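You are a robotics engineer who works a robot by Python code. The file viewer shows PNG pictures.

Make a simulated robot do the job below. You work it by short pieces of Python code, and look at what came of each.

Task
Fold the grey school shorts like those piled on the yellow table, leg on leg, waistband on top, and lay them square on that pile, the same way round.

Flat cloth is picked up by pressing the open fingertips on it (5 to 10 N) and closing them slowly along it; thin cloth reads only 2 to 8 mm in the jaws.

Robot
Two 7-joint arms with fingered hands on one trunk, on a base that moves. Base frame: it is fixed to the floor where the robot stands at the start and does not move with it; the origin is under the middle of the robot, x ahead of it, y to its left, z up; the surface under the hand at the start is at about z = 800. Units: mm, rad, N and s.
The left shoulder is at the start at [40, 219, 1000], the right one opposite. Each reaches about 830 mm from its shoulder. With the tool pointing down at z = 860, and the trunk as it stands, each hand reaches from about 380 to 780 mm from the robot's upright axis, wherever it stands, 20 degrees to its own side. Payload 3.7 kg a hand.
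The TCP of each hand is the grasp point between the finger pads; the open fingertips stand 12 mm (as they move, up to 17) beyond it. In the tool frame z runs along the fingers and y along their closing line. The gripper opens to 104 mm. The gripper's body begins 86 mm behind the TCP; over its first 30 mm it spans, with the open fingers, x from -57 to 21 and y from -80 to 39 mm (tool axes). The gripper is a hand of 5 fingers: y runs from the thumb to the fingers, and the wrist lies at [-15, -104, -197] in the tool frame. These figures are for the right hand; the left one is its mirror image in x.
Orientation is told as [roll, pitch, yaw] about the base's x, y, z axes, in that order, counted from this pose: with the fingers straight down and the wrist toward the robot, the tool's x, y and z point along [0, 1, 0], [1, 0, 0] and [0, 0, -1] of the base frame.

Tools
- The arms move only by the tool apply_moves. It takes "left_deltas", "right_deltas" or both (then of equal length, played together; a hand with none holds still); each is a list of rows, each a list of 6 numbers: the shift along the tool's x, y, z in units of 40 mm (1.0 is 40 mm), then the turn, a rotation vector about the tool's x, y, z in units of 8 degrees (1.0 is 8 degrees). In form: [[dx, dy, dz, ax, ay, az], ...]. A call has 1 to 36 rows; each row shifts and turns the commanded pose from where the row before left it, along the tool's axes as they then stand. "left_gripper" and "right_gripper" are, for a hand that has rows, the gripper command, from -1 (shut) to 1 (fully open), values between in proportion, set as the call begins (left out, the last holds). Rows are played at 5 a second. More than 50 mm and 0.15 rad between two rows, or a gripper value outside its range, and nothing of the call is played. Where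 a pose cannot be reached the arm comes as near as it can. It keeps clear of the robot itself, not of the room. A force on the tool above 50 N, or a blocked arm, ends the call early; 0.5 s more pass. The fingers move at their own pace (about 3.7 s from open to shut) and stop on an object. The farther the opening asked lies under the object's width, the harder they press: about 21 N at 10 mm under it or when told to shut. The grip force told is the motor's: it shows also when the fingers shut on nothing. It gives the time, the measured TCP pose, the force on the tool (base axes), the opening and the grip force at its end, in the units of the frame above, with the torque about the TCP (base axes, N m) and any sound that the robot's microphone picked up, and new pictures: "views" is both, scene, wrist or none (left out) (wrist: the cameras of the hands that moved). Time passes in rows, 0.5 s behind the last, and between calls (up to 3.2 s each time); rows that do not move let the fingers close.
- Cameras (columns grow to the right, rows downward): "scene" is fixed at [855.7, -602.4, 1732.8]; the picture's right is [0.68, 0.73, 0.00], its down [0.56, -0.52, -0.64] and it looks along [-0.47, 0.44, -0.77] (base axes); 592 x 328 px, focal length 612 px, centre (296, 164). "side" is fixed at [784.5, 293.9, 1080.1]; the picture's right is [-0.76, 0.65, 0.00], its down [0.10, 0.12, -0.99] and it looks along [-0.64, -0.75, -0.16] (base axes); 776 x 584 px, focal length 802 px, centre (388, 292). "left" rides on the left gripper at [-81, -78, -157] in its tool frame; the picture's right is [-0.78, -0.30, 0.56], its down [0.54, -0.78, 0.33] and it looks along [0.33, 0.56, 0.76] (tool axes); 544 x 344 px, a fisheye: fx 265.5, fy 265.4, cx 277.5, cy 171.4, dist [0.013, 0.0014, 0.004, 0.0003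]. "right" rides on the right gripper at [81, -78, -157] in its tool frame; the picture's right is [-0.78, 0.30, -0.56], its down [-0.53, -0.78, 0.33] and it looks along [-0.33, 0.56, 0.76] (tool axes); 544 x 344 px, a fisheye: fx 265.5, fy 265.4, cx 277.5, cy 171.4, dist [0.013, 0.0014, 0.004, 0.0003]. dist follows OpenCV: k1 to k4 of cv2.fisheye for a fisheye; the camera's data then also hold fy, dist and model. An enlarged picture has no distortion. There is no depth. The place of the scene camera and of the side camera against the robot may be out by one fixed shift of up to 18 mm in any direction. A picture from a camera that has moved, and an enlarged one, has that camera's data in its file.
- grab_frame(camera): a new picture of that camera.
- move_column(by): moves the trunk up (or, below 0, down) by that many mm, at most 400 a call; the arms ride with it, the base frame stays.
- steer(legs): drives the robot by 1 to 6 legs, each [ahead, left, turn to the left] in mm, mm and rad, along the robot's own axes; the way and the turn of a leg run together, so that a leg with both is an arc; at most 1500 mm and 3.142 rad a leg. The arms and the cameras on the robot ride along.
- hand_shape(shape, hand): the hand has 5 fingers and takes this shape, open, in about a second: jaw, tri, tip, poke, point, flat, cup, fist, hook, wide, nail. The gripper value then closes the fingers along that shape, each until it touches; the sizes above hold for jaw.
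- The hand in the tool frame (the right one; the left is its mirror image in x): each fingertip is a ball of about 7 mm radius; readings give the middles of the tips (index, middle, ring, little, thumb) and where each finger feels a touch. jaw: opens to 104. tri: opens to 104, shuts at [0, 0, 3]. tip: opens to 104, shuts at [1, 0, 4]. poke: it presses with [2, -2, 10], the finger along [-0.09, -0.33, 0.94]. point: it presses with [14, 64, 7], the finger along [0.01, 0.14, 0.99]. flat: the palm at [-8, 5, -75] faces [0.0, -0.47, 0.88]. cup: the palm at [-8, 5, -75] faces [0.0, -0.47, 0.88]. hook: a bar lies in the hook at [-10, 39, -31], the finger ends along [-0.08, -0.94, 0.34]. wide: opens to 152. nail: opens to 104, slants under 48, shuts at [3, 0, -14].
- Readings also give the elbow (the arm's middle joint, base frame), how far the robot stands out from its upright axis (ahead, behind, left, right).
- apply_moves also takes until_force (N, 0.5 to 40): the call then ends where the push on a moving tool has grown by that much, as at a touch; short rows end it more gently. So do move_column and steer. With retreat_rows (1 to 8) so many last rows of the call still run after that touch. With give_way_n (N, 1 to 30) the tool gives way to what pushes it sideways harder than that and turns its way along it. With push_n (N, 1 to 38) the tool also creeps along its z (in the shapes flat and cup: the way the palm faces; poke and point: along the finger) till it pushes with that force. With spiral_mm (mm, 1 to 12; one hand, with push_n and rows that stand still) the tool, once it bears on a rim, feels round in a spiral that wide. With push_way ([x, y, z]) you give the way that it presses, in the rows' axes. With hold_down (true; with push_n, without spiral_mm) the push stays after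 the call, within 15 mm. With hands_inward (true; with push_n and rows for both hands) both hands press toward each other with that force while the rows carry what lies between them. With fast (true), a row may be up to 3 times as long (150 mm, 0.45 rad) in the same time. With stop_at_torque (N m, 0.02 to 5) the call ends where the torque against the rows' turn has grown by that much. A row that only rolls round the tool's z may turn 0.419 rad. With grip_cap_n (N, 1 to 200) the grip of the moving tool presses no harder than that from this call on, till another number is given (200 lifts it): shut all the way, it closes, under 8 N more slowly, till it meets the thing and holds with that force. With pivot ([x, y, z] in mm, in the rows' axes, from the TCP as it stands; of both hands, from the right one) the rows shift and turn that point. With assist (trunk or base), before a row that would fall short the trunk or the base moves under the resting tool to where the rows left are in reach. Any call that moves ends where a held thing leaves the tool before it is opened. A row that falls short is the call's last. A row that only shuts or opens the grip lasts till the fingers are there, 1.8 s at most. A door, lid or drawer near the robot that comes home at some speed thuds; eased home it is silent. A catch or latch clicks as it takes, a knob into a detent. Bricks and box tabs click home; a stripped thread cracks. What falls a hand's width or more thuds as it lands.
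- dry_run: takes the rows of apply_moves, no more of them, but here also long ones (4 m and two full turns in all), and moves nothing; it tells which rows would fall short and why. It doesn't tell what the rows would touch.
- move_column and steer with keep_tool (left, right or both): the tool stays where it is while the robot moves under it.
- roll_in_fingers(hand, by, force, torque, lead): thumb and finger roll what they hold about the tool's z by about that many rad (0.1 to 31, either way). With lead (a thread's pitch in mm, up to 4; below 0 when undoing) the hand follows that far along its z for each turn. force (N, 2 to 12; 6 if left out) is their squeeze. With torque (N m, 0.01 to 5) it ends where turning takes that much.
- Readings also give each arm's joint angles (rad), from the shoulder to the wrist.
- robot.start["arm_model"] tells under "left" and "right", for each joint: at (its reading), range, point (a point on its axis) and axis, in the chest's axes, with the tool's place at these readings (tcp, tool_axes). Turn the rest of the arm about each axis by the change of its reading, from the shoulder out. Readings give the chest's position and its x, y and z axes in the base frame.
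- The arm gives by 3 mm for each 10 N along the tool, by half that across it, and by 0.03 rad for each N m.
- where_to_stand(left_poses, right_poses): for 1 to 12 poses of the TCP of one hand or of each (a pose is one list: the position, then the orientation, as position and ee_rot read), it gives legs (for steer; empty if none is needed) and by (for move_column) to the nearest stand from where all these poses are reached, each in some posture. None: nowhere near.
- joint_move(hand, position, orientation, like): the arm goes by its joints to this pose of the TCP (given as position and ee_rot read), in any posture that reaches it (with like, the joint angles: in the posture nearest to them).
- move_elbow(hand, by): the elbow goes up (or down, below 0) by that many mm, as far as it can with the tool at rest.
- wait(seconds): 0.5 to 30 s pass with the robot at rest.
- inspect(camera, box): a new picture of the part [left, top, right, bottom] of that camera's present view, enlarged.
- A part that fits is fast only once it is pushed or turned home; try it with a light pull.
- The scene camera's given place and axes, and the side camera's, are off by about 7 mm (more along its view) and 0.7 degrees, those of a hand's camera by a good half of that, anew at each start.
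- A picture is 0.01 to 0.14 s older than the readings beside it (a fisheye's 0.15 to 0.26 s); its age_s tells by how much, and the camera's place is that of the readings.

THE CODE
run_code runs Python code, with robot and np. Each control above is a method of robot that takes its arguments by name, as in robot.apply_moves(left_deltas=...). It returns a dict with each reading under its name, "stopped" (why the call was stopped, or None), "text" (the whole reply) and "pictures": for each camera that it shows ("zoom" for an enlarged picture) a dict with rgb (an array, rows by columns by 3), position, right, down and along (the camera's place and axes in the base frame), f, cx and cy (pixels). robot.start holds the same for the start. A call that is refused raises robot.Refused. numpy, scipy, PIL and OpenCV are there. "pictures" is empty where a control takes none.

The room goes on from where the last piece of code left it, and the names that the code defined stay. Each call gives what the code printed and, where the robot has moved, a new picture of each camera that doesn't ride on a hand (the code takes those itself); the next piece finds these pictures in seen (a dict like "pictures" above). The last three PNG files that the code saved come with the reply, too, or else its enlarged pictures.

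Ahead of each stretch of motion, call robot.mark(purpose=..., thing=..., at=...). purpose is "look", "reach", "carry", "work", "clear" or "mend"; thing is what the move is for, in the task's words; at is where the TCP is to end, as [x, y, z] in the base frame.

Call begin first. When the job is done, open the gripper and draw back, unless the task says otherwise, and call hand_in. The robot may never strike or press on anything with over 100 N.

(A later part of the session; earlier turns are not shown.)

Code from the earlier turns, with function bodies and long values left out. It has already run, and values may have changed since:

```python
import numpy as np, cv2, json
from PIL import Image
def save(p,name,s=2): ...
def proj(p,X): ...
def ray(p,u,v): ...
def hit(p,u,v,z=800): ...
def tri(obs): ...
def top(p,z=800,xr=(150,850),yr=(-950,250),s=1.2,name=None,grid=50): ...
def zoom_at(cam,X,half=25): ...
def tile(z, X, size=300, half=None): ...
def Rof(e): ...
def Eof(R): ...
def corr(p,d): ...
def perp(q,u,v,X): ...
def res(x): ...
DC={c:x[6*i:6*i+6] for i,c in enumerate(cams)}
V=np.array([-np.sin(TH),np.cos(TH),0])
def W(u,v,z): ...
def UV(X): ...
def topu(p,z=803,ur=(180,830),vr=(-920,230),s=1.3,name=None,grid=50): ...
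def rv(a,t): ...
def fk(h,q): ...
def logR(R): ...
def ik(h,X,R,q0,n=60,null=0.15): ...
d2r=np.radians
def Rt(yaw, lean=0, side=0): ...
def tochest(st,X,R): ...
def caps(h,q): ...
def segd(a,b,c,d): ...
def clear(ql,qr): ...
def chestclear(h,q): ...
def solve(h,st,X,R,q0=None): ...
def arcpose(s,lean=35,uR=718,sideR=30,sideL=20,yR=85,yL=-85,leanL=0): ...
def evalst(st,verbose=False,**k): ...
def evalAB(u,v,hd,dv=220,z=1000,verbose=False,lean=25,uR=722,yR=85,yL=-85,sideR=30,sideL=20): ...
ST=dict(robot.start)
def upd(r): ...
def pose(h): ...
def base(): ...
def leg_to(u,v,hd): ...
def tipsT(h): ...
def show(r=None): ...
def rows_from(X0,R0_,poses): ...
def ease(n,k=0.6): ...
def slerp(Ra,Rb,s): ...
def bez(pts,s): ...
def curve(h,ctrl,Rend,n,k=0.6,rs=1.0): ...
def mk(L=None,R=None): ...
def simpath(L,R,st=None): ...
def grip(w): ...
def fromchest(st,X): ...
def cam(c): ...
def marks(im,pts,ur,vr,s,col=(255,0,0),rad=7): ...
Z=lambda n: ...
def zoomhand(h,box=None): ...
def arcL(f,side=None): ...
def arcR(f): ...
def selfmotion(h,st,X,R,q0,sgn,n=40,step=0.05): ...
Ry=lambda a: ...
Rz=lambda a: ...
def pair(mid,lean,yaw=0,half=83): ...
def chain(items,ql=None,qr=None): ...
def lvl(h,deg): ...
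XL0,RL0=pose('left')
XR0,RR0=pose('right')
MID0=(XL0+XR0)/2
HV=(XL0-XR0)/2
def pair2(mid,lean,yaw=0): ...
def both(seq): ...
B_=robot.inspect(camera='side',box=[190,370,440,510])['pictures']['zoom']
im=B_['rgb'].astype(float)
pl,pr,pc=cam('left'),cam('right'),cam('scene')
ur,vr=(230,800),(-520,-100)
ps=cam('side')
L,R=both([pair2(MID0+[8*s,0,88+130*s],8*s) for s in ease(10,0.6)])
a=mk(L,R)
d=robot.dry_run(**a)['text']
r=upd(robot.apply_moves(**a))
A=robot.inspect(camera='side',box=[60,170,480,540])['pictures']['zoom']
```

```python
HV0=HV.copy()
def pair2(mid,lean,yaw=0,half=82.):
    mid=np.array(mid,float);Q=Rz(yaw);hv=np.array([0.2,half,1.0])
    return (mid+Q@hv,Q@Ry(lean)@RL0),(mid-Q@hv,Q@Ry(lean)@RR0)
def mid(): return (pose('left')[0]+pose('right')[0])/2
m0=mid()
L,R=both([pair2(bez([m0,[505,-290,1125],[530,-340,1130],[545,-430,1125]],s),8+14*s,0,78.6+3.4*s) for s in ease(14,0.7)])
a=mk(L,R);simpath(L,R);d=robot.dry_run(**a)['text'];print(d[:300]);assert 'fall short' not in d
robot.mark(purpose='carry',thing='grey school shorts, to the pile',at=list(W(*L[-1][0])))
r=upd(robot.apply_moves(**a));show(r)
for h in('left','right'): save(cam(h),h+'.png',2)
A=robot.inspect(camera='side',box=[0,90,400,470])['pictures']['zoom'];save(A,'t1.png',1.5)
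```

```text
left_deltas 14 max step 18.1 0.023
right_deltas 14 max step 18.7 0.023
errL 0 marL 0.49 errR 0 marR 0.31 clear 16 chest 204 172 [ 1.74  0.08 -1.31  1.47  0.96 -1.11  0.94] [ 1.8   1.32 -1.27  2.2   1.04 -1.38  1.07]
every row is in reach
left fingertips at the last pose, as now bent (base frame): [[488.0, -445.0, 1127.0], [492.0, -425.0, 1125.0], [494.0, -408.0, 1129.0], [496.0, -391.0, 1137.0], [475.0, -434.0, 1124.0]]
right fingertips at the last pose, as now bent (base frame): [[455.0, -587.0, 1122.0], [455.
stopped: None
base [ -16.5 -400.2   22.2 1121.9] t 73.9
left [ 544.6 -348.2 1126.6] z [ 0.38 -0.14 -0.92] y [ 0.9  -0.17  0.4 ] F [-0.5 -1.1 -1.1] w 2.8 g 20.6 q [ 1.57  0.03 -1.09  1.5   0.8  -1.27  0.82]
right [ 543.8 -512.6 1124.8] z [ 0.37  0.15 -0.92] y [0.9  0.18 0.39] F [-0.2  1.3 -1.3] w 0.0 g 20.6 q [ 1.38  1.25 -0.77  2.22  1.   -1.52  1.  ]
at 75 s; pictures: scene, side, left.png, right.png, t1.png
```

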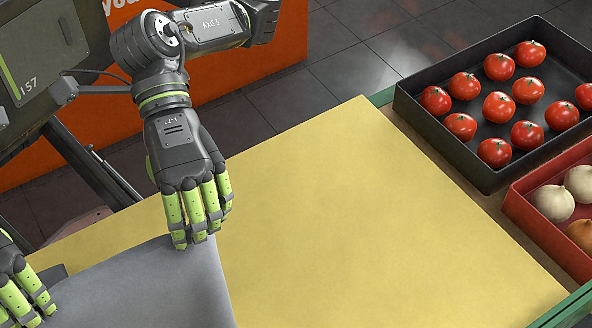

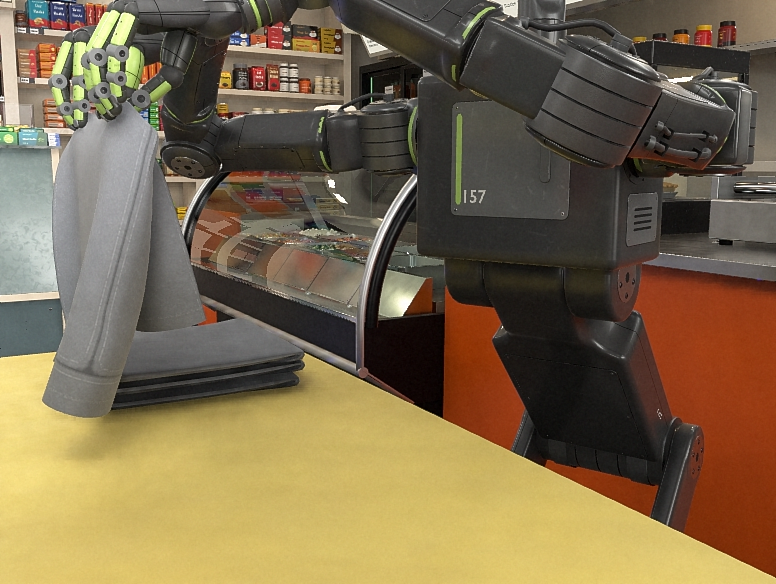

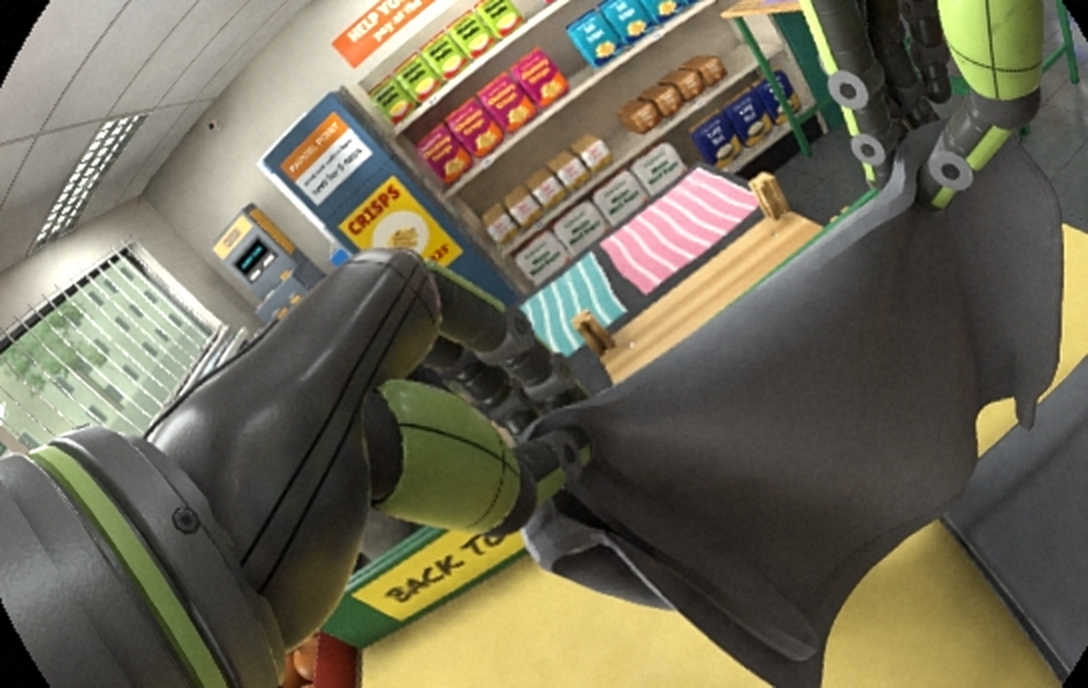

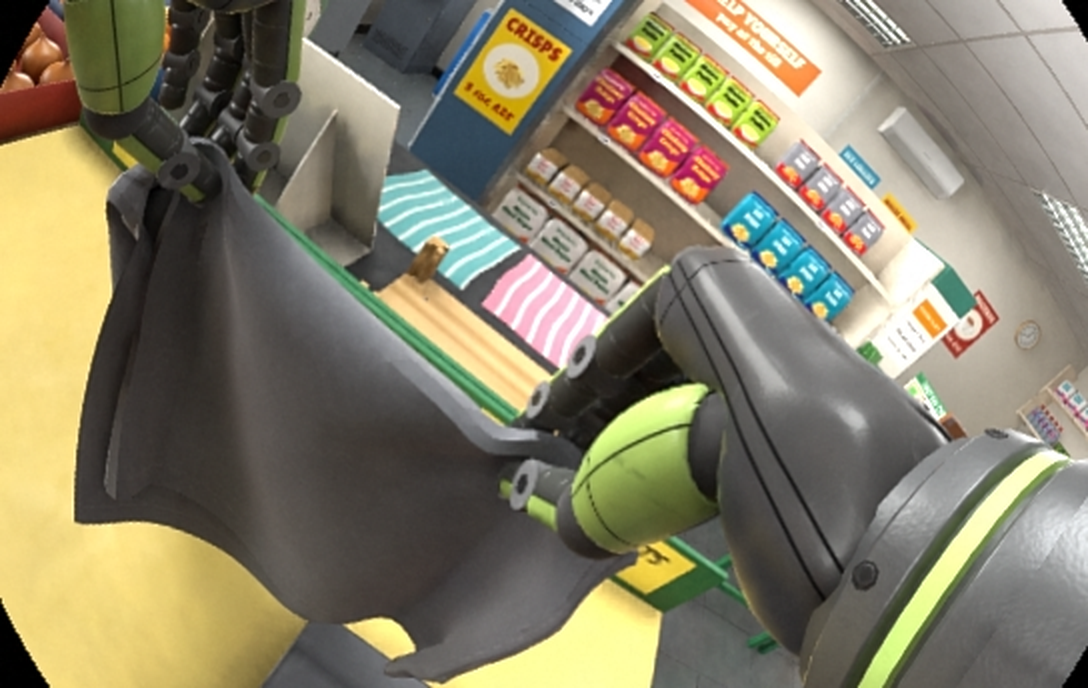

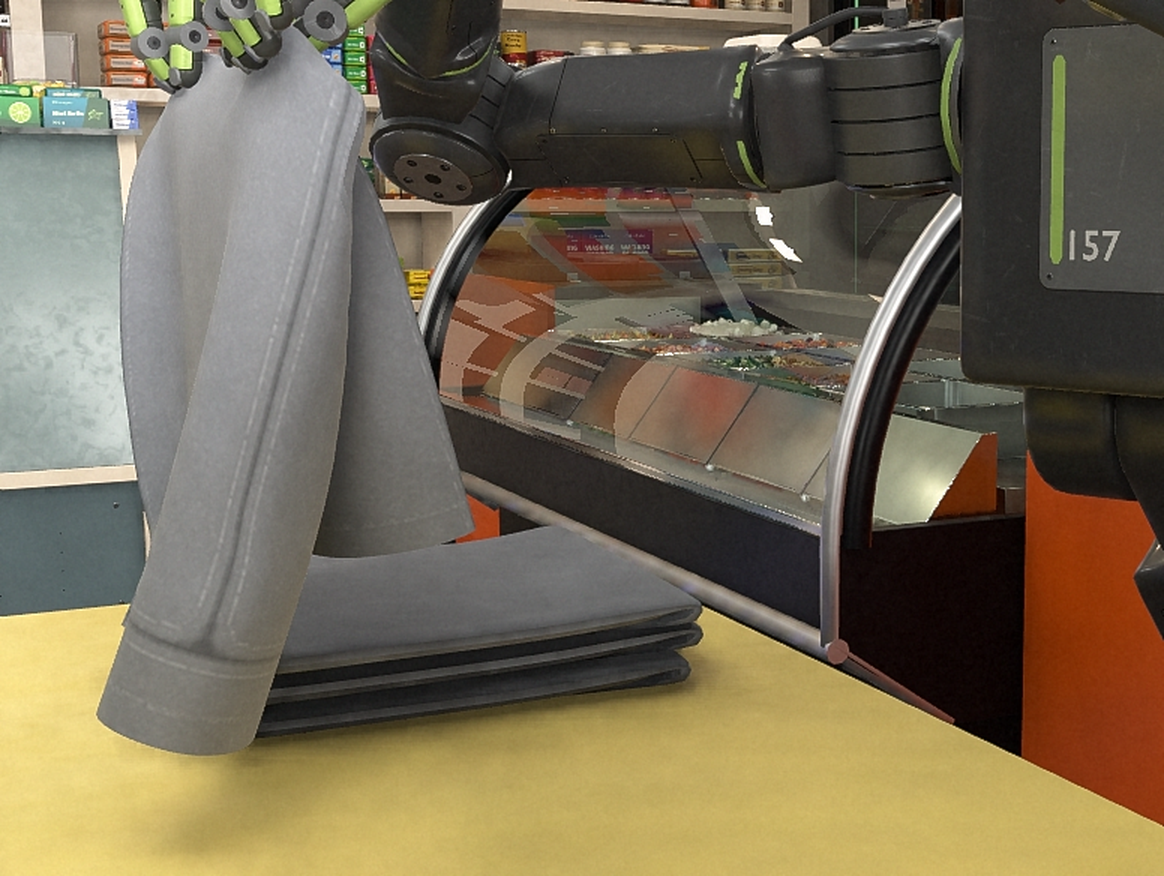

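```python
pl,pr=cam('left'),cam('right');As=corr(A,DC['side']);m=mid();print(m)
for n,o in[('lower inner hem',[(pr,38,260.5),(As,472/1.5,533/1.5)]),('upper inner hem',[(pr,56,248),(pl,406,328)]),('outer hem',[(pl,514,213),(pr,193,335)]),('mid hem',[(pl,487,236),(pr,168,311)])]:
    X,e=tri(o);print(n,UV(X).round(0),(UV(X)-m).round(0),e)
for uv in[(97,715),(215,755)]:
    d=ray(As,uv[0]/1.5,uv[1]/1.5);print([UV(As['position']+d*(v-UV(As['position'])[1])/(d@V)).round(0) for v in(-320,-370)])
B=base();D=np.array([-150,-600,-1,B[3]])
chain([(B,pair2(m,22)),((B+D)/2,pair2(m,22)),(D,pair2(m,22)),(D,pair2([640,-630,1115],36,-3)),(D,pair2([660,-634,1070],38,-3)),(D,pair2([560,-630,1025],38,-3)),(D,pair2([410,-625,950],42,-3)),(D,pair2([308,-620,868],52,-3)),(D,pair2([275,-620,875],50,-3))])
```

```text
[ 544.202 -430.397 1125.7  ]
lower inner hem [ 466. -345.  924.] [ -78.   85. -201.] [np.float64(1.4), np.float64(1.4)]
upper inner hem [ 474. -373.  988.] [ -70.   58. -138.] [np.float64(0.0), np.float64(0.0)]
outer hem [ 491. -527.  988.] [ -54.  -97. -138.] [np.float64(0.2), np.float64(0.2)]
mid hem [ 503. -496.  969.] [ -41.  -66. -156.] [np.float64(1.6), np.float64(1.6)]
[array([ 623., -320.,  874.]), array([ 616., -370.,  860.])]
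[array([ 582., -320.,  852.]), array([ 572., -370.,  836.])]
[ -16. -400.   22.] [ 544. -430. 1126.] L [ 1.71  0.08 -1.27  1.48  0.93 -1.14  0.92] 0 0.48 R [ 1.55  1.3  -0.99  2.2   1.02 -1.44  1.03] 0 0.31 clr 22 205 200 elb [ 225.  -57. 1171.] [ 310. -826. 1132.]
[ -83. -500.   11.] [ 544. -430. 1126.] L [ 1.66  0.45 -1.23  1.43  1.04 -1.06  0.68] 0 0.85 R [ 1.69  0.65 -1.26  1.71  0.85 -1.33  1.06] 0 0.68 clr 22 243 240 elb [ 180. -104. 1154.] [ 286. -831. 1160.]
[-150. -600.   -1.] [ 544. -430. 1126.] L [ 1.61  0.76 -1.13  1.27  1.19 -1.    0.34] 0 1.01 R [ 1.73 -0.05 -1.31  0.88  0.86 -1.05  0.84] 0 0.35 clr 22 275 192 elb [ 139. -178. 1140.] [ 197. -787. 1179.]
[-150. -600.   -1.] [ 640. -630. 1115.] L [ 1.58  0.2  -1.18  0.81  0.8  -0.64  0.5 ] 0 0.61 R [ 1.57  0.3  -1.21  0.93  0.73 -0.69  0.63] 0 0.71 clr 22 221 228 elb [ 208. -339. 1133.] [ 193. -900. 1131.]
[-150. -600.   -1.] [ 660. -634. 1070.] L [ 1.51  0.15 -1.19  0.68  0.75 -0.49  0.5 ] 0 0.55 R [ 1.47  0.26 -1.16  0.83  0.63 -0.57  0.61] 0 0.66 clr 22 215 224 elb [ 210. -357. 1112.] [ 195. -887. 1101.]
[-150. -600.   -1.] [ 560. -630. 1025.] L [ 1.29  0.44 -1.15  1.42  0.34 -0.8   0.92] 0 0.85 R [ 1.26  0.52 -1.12  1.5   0.32 -0.84  0.96] 0 0.92 clr 22 237 242 elb [ 180. -265. 1048.] [ 156. -966. 1044.]
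[-150. -600.   -1.] [ 410. -625.  950.] L [ 0.87  0.64 -1.08  2.06 -0.1  -1.05  1.13] 0 0.45 R [ 0.83  0.71 -1.05  2.11 -0.13 -1.09  1.17] 0 0.4 clr 22 177 171 elb [ 105. -209.  957.] [   75. -1015.   961.]
[-150. -600.   -1.] [ 308. -620.  868.] L [ 0.32  0.67 -1.05  2.2  -0.83 -0.94  1.32] 0 0.31 R [ 0.27  0.72 -1.03  2.23 -0.87 -0.99  1.36] 0 0.28 clr 22 76 69 elb [ -12. -199.  878.] [  -40. -1015.   885.]
[-150. -600.   -1.] [ 275. -620.  875.] L [ 0.2   0.65 -0.98  2.31 -0.81 -0.96  1.19] 0 0.2 R [ 0.14  0.7  -0.95  2.35 -0.85 -1.    1.24] 0 0.17 clr 22 46 40 elb [ -41. -202.  867.] [  -72. -1012.   875.]
at 76 s; pictures: none, as the robot has not moved
```

```python
robot.mark(purpose='carry',thing='grey school shorts, to the pile',at=list(W(640,-548,1115)))
r=upd(robot.steer(legs=[leg_to(-155,-600,-1)],keep_tool='both'));show(r)
for h in('left','right'): save(cam(h),h+'.png',2)
```

```text
stopped: None
base [-153.6 -597.8   -0.3 1119.7] t 81.7
left [ 542.4 -340.5 1126.7] z [ 0.38 -0.14 -0.92] y [ 0.9  -0.16  0.4 ] F [-0.7 -1.4 -1.3] w 2.8 g 21.4 q [ 1.51  0.7  -0.91  1.26  1.09 -1.1   0.28]
right [ 545.  -503.8 1124.4] z [ 0.37  0.15 -0.92] y [0.9  0.19 0.39] F [ 0.2  1.8 -1. ] w 0.0 g 21.0 q [ 1.65 -0.09 -1.09  0.86  0.7  -1.11  0.74]
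at 82 s; pictures: scene, side, left.png, right.png
```

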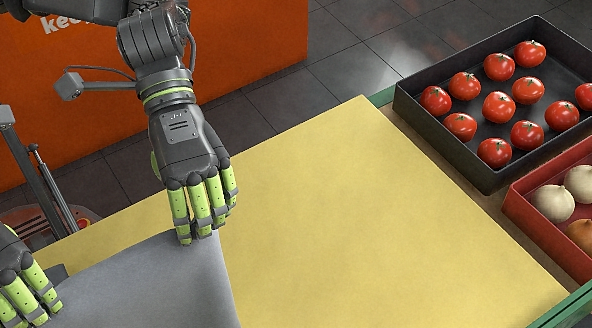

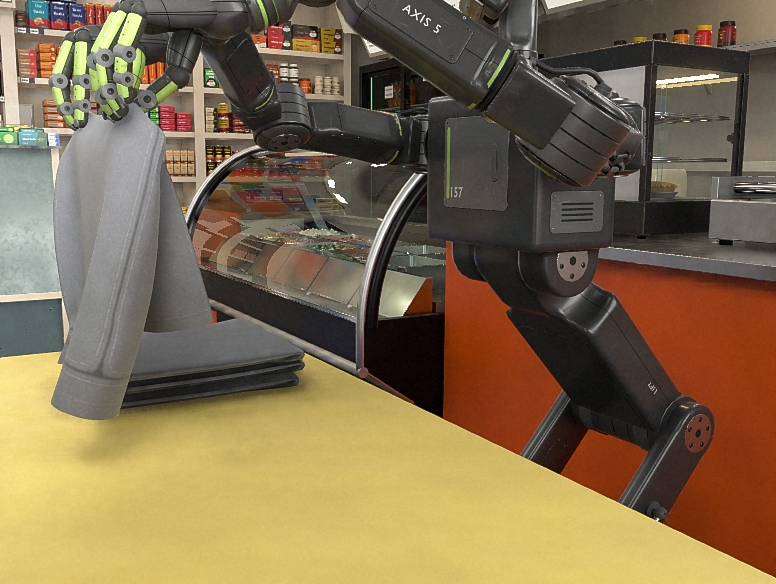

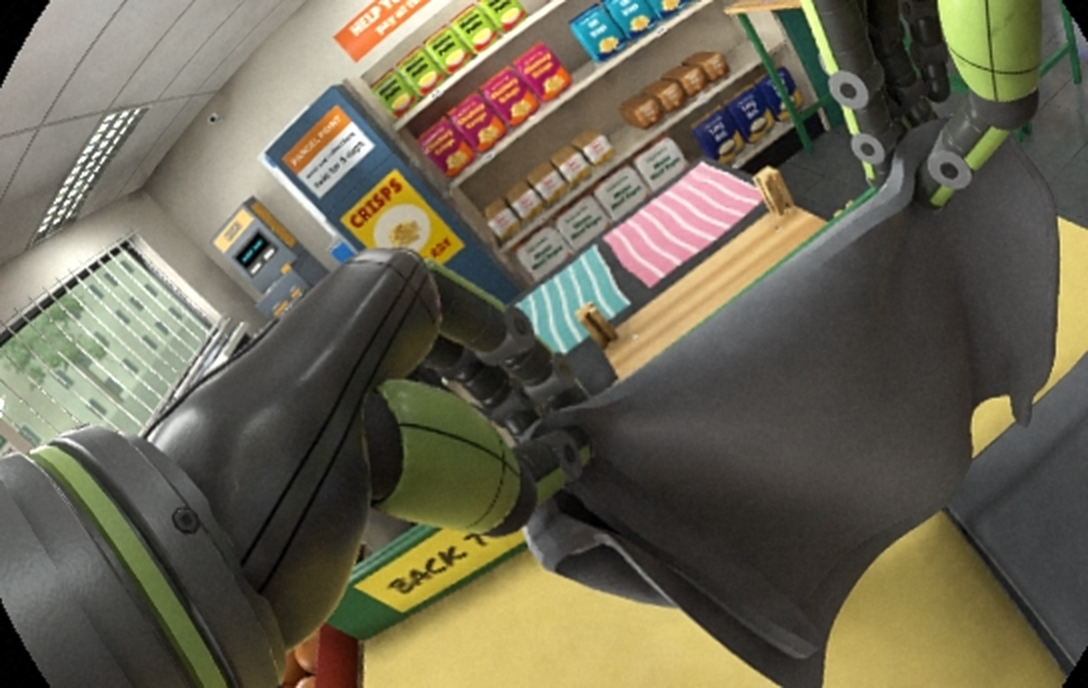

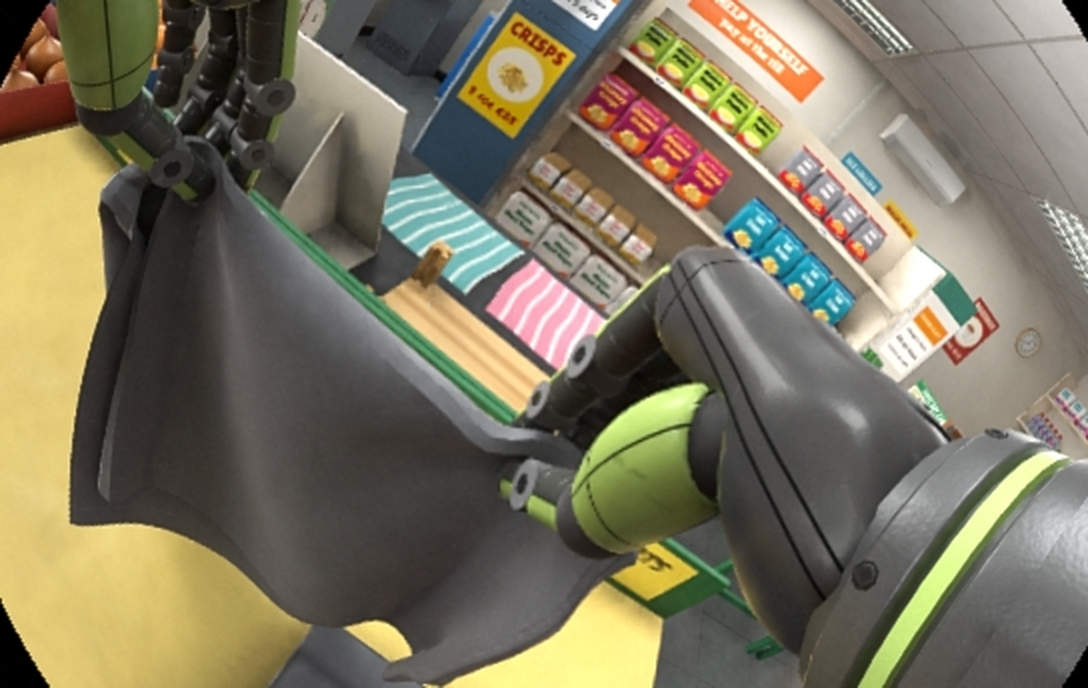

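```python
pl,pr=cam('left'),cam('right');print('pile far-left corner',UV(hit(pl,946/2,508/2,845)).round(0),UV(hit(pr,309/2,627/2,845)).round(0))
m0=mid()
L,R=both([pair2(bez([m0,[600,-480,1140],[668,-625,1135],[664,-639,1085]],s),22+13*s,-3*s,81.5) for s in ease(18,0.9)])
a=mk(L,R);simpath(L,R);d=robot.dry_run(**a)['text'];print(d[:300]);assert 'fall short' not in d
robot.mark(purpose='carry',thing='grey school shorts, to the far edge of the pile',at=list(W(*L[-1][0])))
r=upd(robot.apply_moves(**a));show(r)
for h in('left','right'): save(cam(h),h+'.png',2)
A=robot.inspect(camera='side',box=[0,110,330,470])['pictures']['zoom'];save(A,'t1.png',1.5)
```

```text
pile far-left corner [ 541. -500.  845.] [ 538. -484.  845.]
left_deltas 18 max step 25.3 0.019
right_deltas 18 max step 25.0 0.019
errL 0 marL 0.29 errR 0 marR 0.33 clear 21 chest 198 192 [ 1.59 -0.03 -1.03  0.37  0.92 -0.51  0.16] [ 1.54  0.23 -1.15  0.71  0.81 -0.6   0.45]
every row is in reach
left fingertips at the last pose, as now bent (base frame): [[575.0, -675.0, 1089.0], [580.0, -655.0, 1087.0], [582.0, -638.0, 1090.0], [583.0, -621.0, 1098.0], [564.0, -664.0, 1083.0]]
right fingertips at the last pose, as now bent (base frame): [[535.0, -814.0, 1081.0], [533.
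stopped: None
base [-153.6 -597.8   -0.3 1118.9] t 87.0
left [ 670.7 -559.7 1086. ] z [ 0.56 -0.18 -0.81] y [ 0.78 -0.21  0.59] F [-1.  -2.2 -1. ] w 2.8 g 21.1 q [ 1.57  0.   -0.97  0.44  0.85 -0.53  0.19]
right [ 659.7 -721.4 1083.9] z [ 0.57  0.12 -0.81] y [0.8  0.13 0.58] F [ 0.1  2.7 -0.9] w 0.0 g 21.4 q [ 1.57  0.26 -1.23  0.75  0.83 -0.6   0.51]
at 88 s; pictures: scene, side, left.png, right.png, t1.png
```

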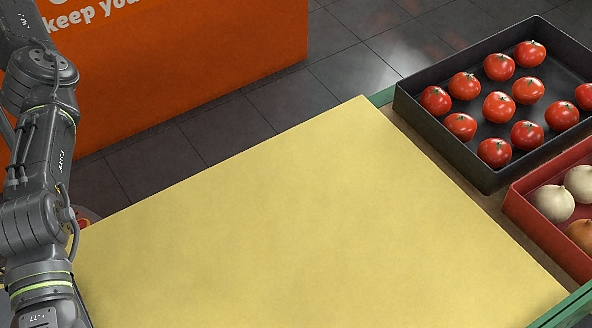

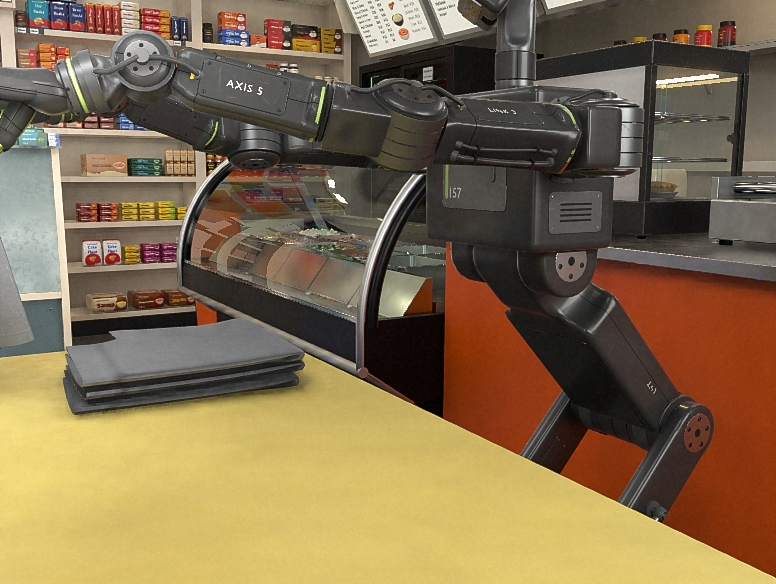

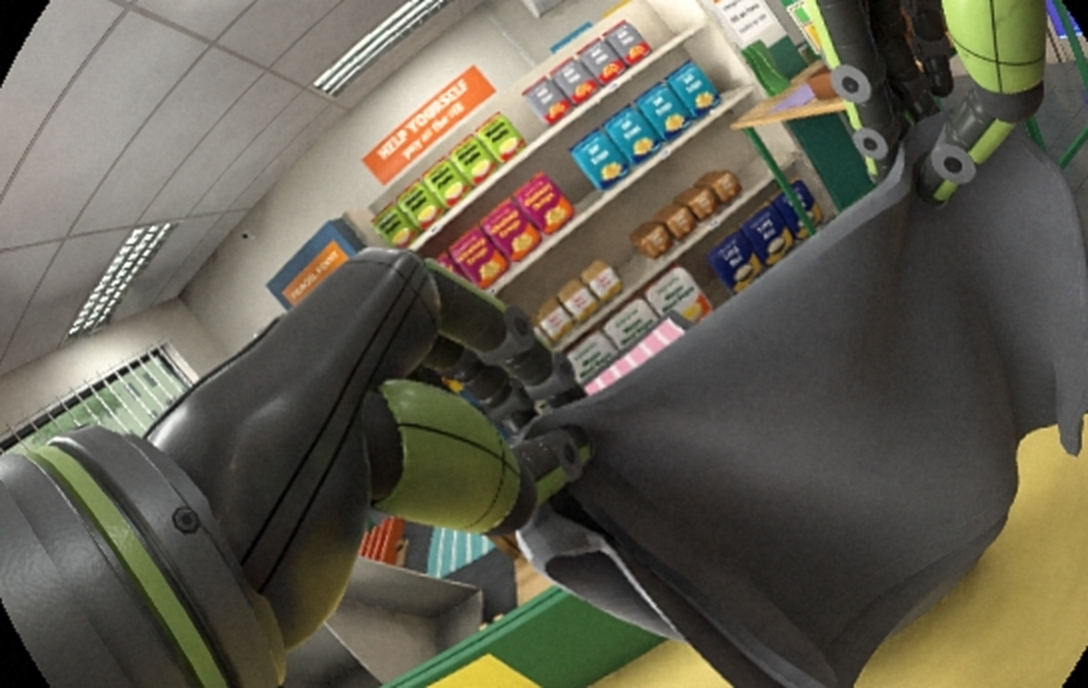

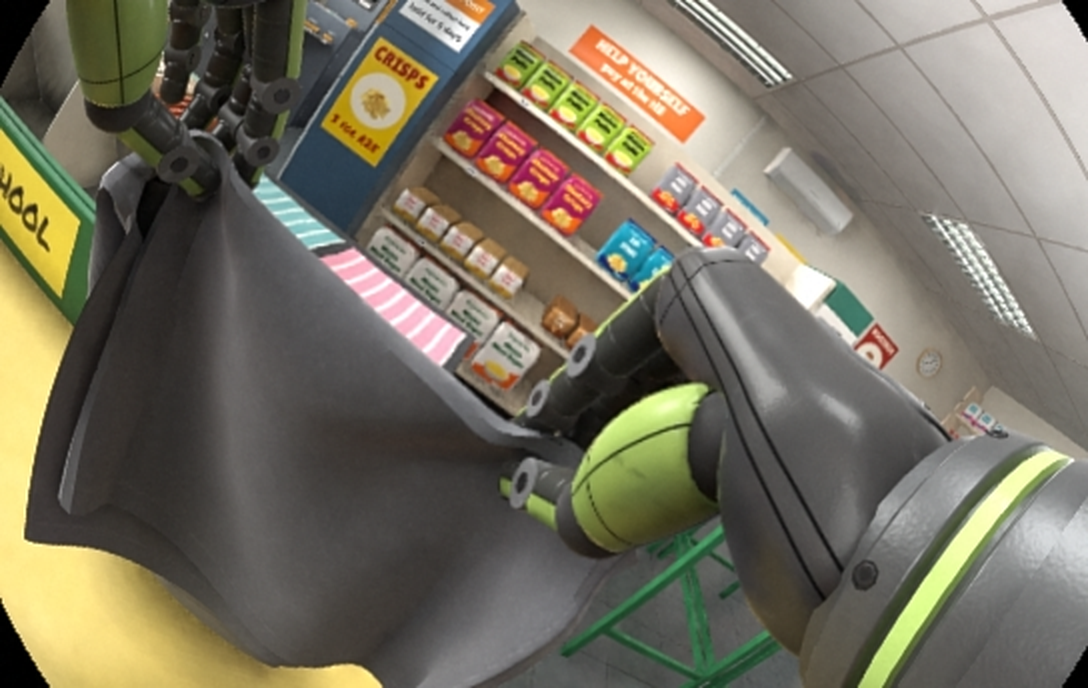

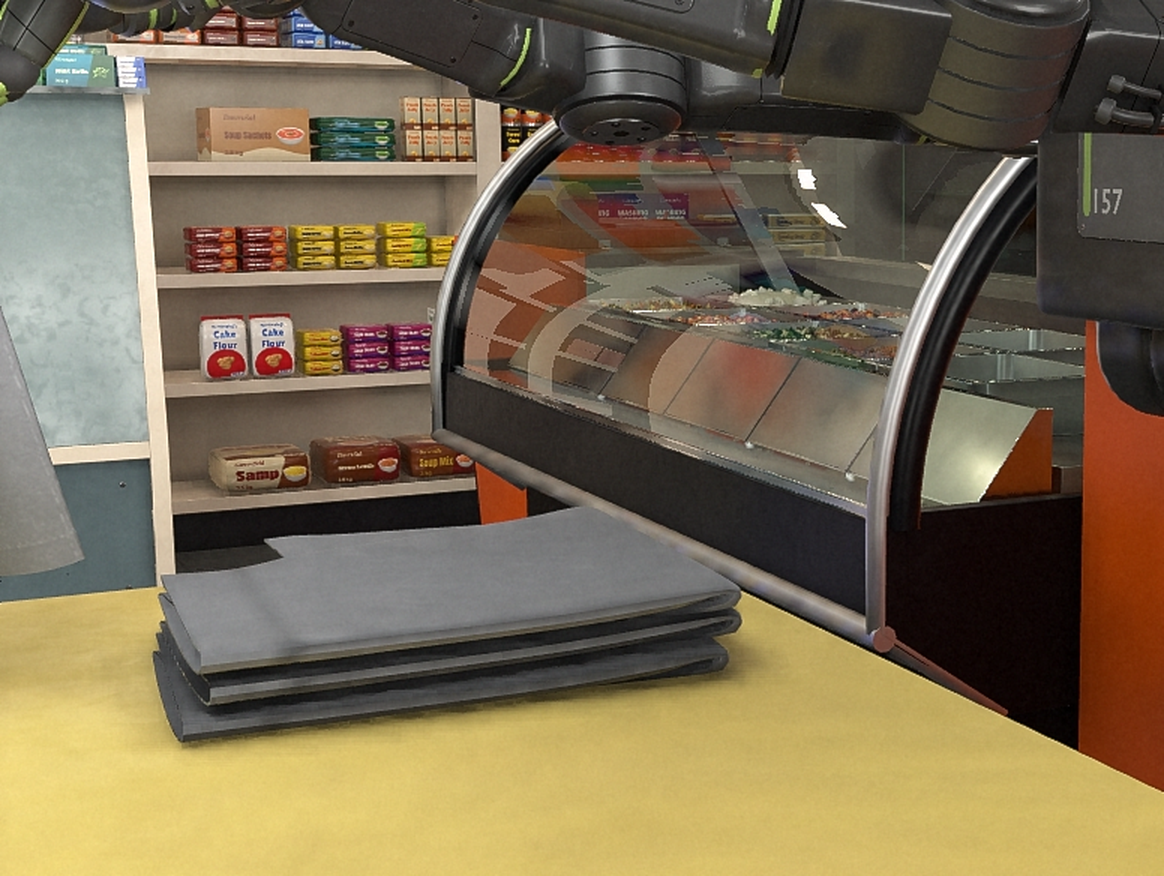

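```python
m0=mid()
def vline(u): return -621-(u-308)*np.tan(d2r(3))
seq=[]
for s in ease(16,0.5):
    p=bez([m0,[655,0,1020],[610,0,1022],[515,0,1003]],s);p[1]=vline(p[0]);seq.append(pair2(p,35+3*s,-3,80.5))
L,R=both(seq);print(np.array([(a[0]+b[0])/2 for a,b in seq]).round(0).T)
a=mk(L,R);simpath(L,R);d=robot.dry_run(**a)['text'];print(d[:100]);assert 'fall short' not in d
robot.mark(purpose='work',thing='grey school shorts, lay them on the pile, waistband on top',at=list(W(312,-540,868)))
r=upd(robot.apply_moves(**a));show(r);print(UV(ST['left_elbow']),UV(ST['right_elbow']))
for h in('left','right'): save(cam(h),h+'.png',2)
A=robot.inspect(camera='side',box=[0,190,330,440])['pictures']['zoom'];save(A,'t1.png',1.5)
```

```text
[[ 664.  662.  659.  655.  649.  642.  633.  622.  610.  596.  582.  567.  552.  538.  525.  515.]
 [-640. -640. -639. -639. -639. -638. -638. -637. -637. -636. -635. -635. -634. -633. -632. -632.]
 [1078. 1070. 1061. 1053. 1045. 1038. 1032. 1027. 1022. 1019. 1016. 1013. 1010. 1007. 1005. 1003.]]
left_deltas 16 max step 15.2 0.004
right_deltas 16 max step 15.2 0.005
errL 0 marL 0.35 errR 0 marR 0.64 clear 19 chest 201 222 [ 1.13  0.44 -1.03  1.61  0.24 -0.91  0.9 ] [ 1.13  0.61 -1.05  1.71  0.24 -0.94  0.99]
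every row is in reach
left fingertips at the last pose, as now bent (base frame): [[427.0, -642.0, 1
stopped: None
base [-153.6 -597.8   -0.3 1120.3] t 91.9
left [ 517.  -551.7 1004.6] z [ 0.6  -0.17 -0.78] y [ 0.75 -0.21  0.62] F [-0.2  0.1 -1.2] w 2.8 g 21.2 q [ 1.12  0.46 -1.02  1.64  0.23 -0.93  0.9 ]
right [ 509.7 -712.  1001.7] z [ 0.62  0.11 -0.78] y [0.77 0.13 0.63] F [ 0.1  0.2 -0.6] w 0.0 g 21.0 q [ 1.2   0.63 -1.15  1.73  0.22 -0.94  1.09]
[ 155.933 -256.78  1004.1  ] [ 134.699 -991.21  1031.2  ]
at 92 s; pictures: scene, side, left.png, right.png, t1.png
```

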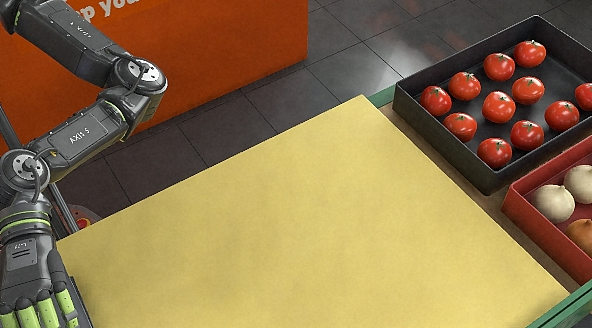

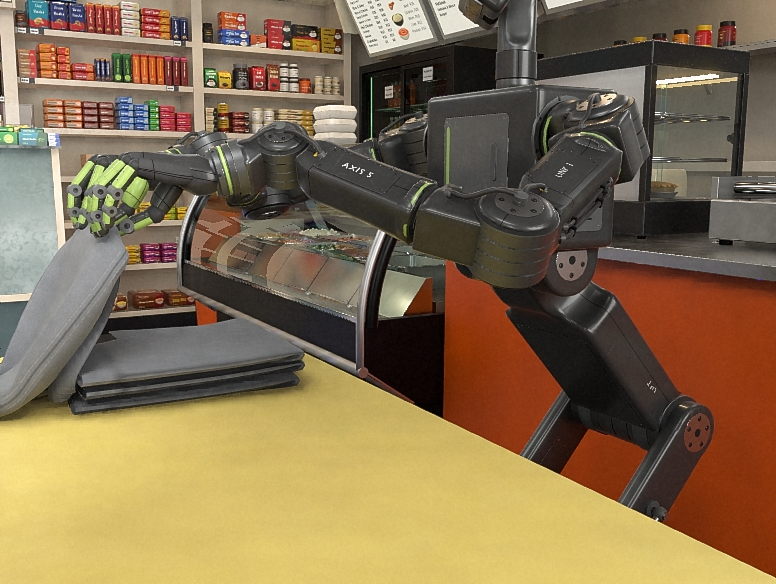

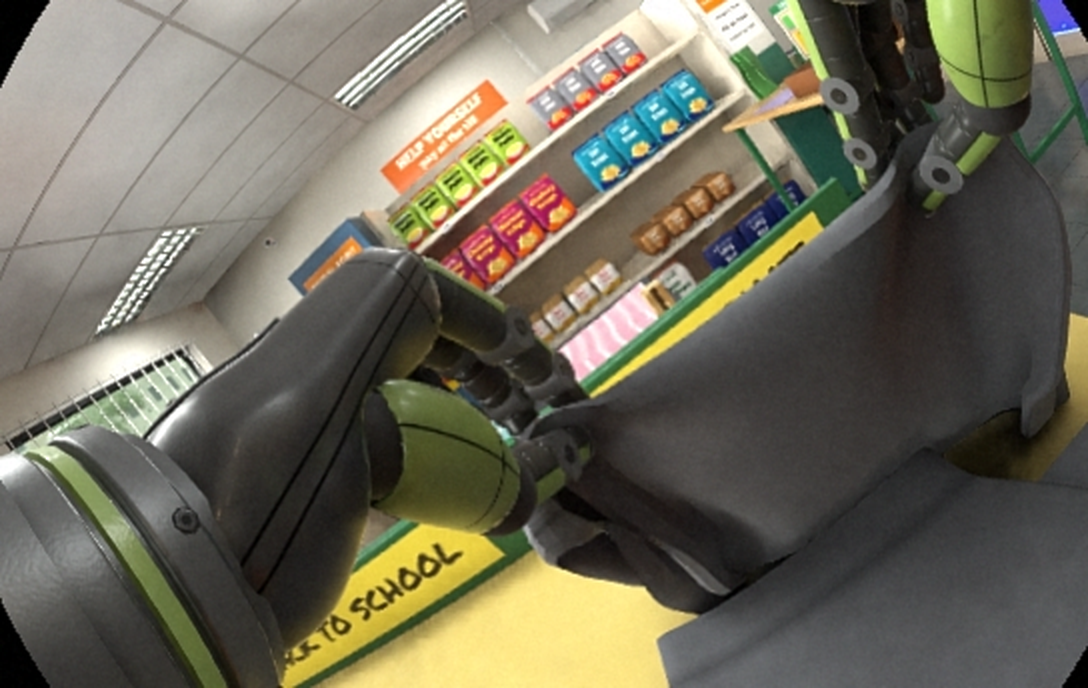

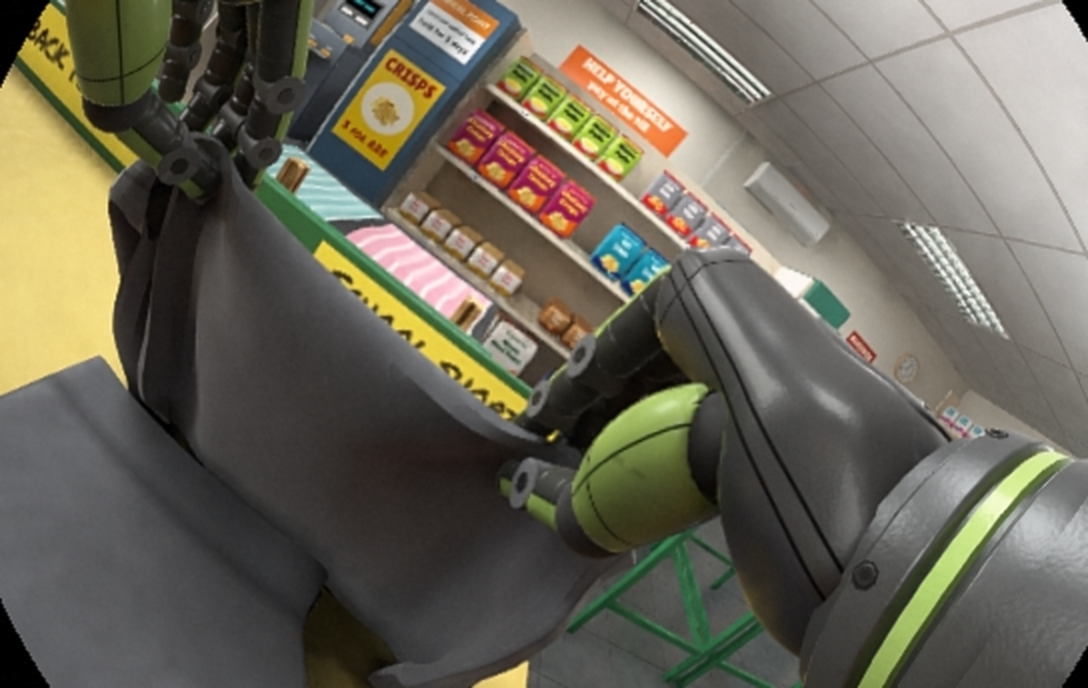

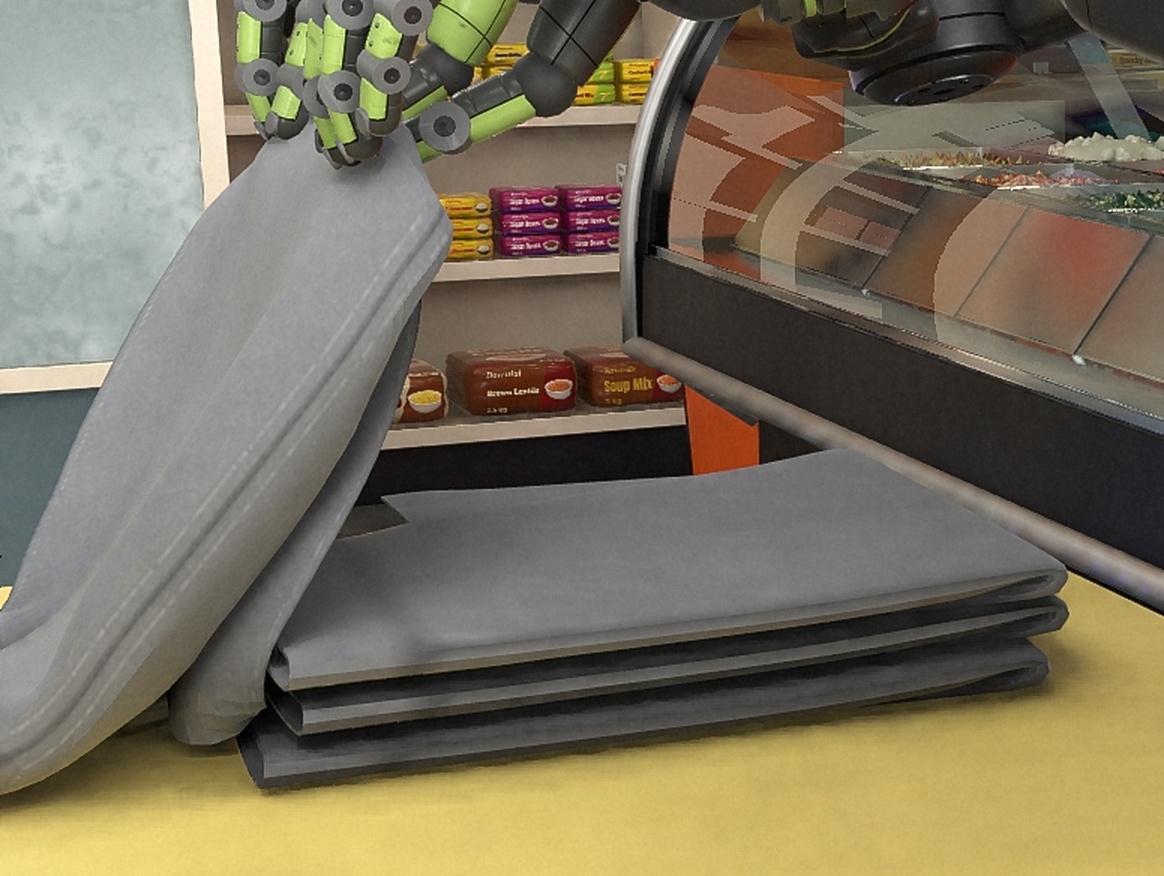

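```python
m0=mid();seq=[]
for s in ease(16,0.6):
    p=bez([m0,[440,0,990],[390,0,925],[345,0,886]],s);p[1]=vline(p[0])+2*s;seq.append(pair2(p,38+10*s,-3,80.5))
L,R=both(seq)
a=mk(L,R);simpath(L,R);d=robot.dry_run(**a)['text'];print(d[:100]);assert 'fall short' not in d
r=upd(robot.apply_moves(**a));show(r);print(UV(ST['left_elbow']),UV(ST['right_elbow']))
for h in('left','right'): save(cam(h),h+'.png',2)
A=robot.inspect(camera='side',box=[0,240,330,440])['pictures']['zoom'];save(A,'t1.png',1.5)
```

```text
left_deltas 16 max step 17.3 0.014
right_deltas 16 max step 17.3 0.014
errL 0 marL 0.37 errR 0 marR 0.31 clear 19 chest 106 100 [ 0.42  0.59 -0.95  2.14 -0.54 -0.92  1.12] [ 0.32  0.65 -0.86  2.21 -0.58 -0.95  1.14]
every row is in reach
left fingertips at the last pose, as now bent (base frame): [[263.0, -603.0, 8
stopped: None
base [-153.6 -597.8   -0.3 1119.6] t 96.1
left [ 349.2 -540.   887.2] z [ 0.72 -0.18 -0.67] y [ 0.63 -0.21  0.75] F [ 0.3  0.  -0.2] w 2.8 g 21.1 q [ 0.53  0.66 -1.08  2.16 -0.55 -0.97  1.24]
right [ 339.6 -701.9  884.9] z [ 0.74  0.11 -0.66] y [0.65 0.14 0.75] F [ 1.   0.2 -0.1] w 0.0 g 20.9 q [ 0.66  0.79 -1.27  2.21 -0.6  -1.13  1.44]
[  29.243 -199.908  900.1  ] [   33.797 -1031.329   937.9  ]
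at 96 s; pictures: scene, side, left.png, right.png, t1.png
```

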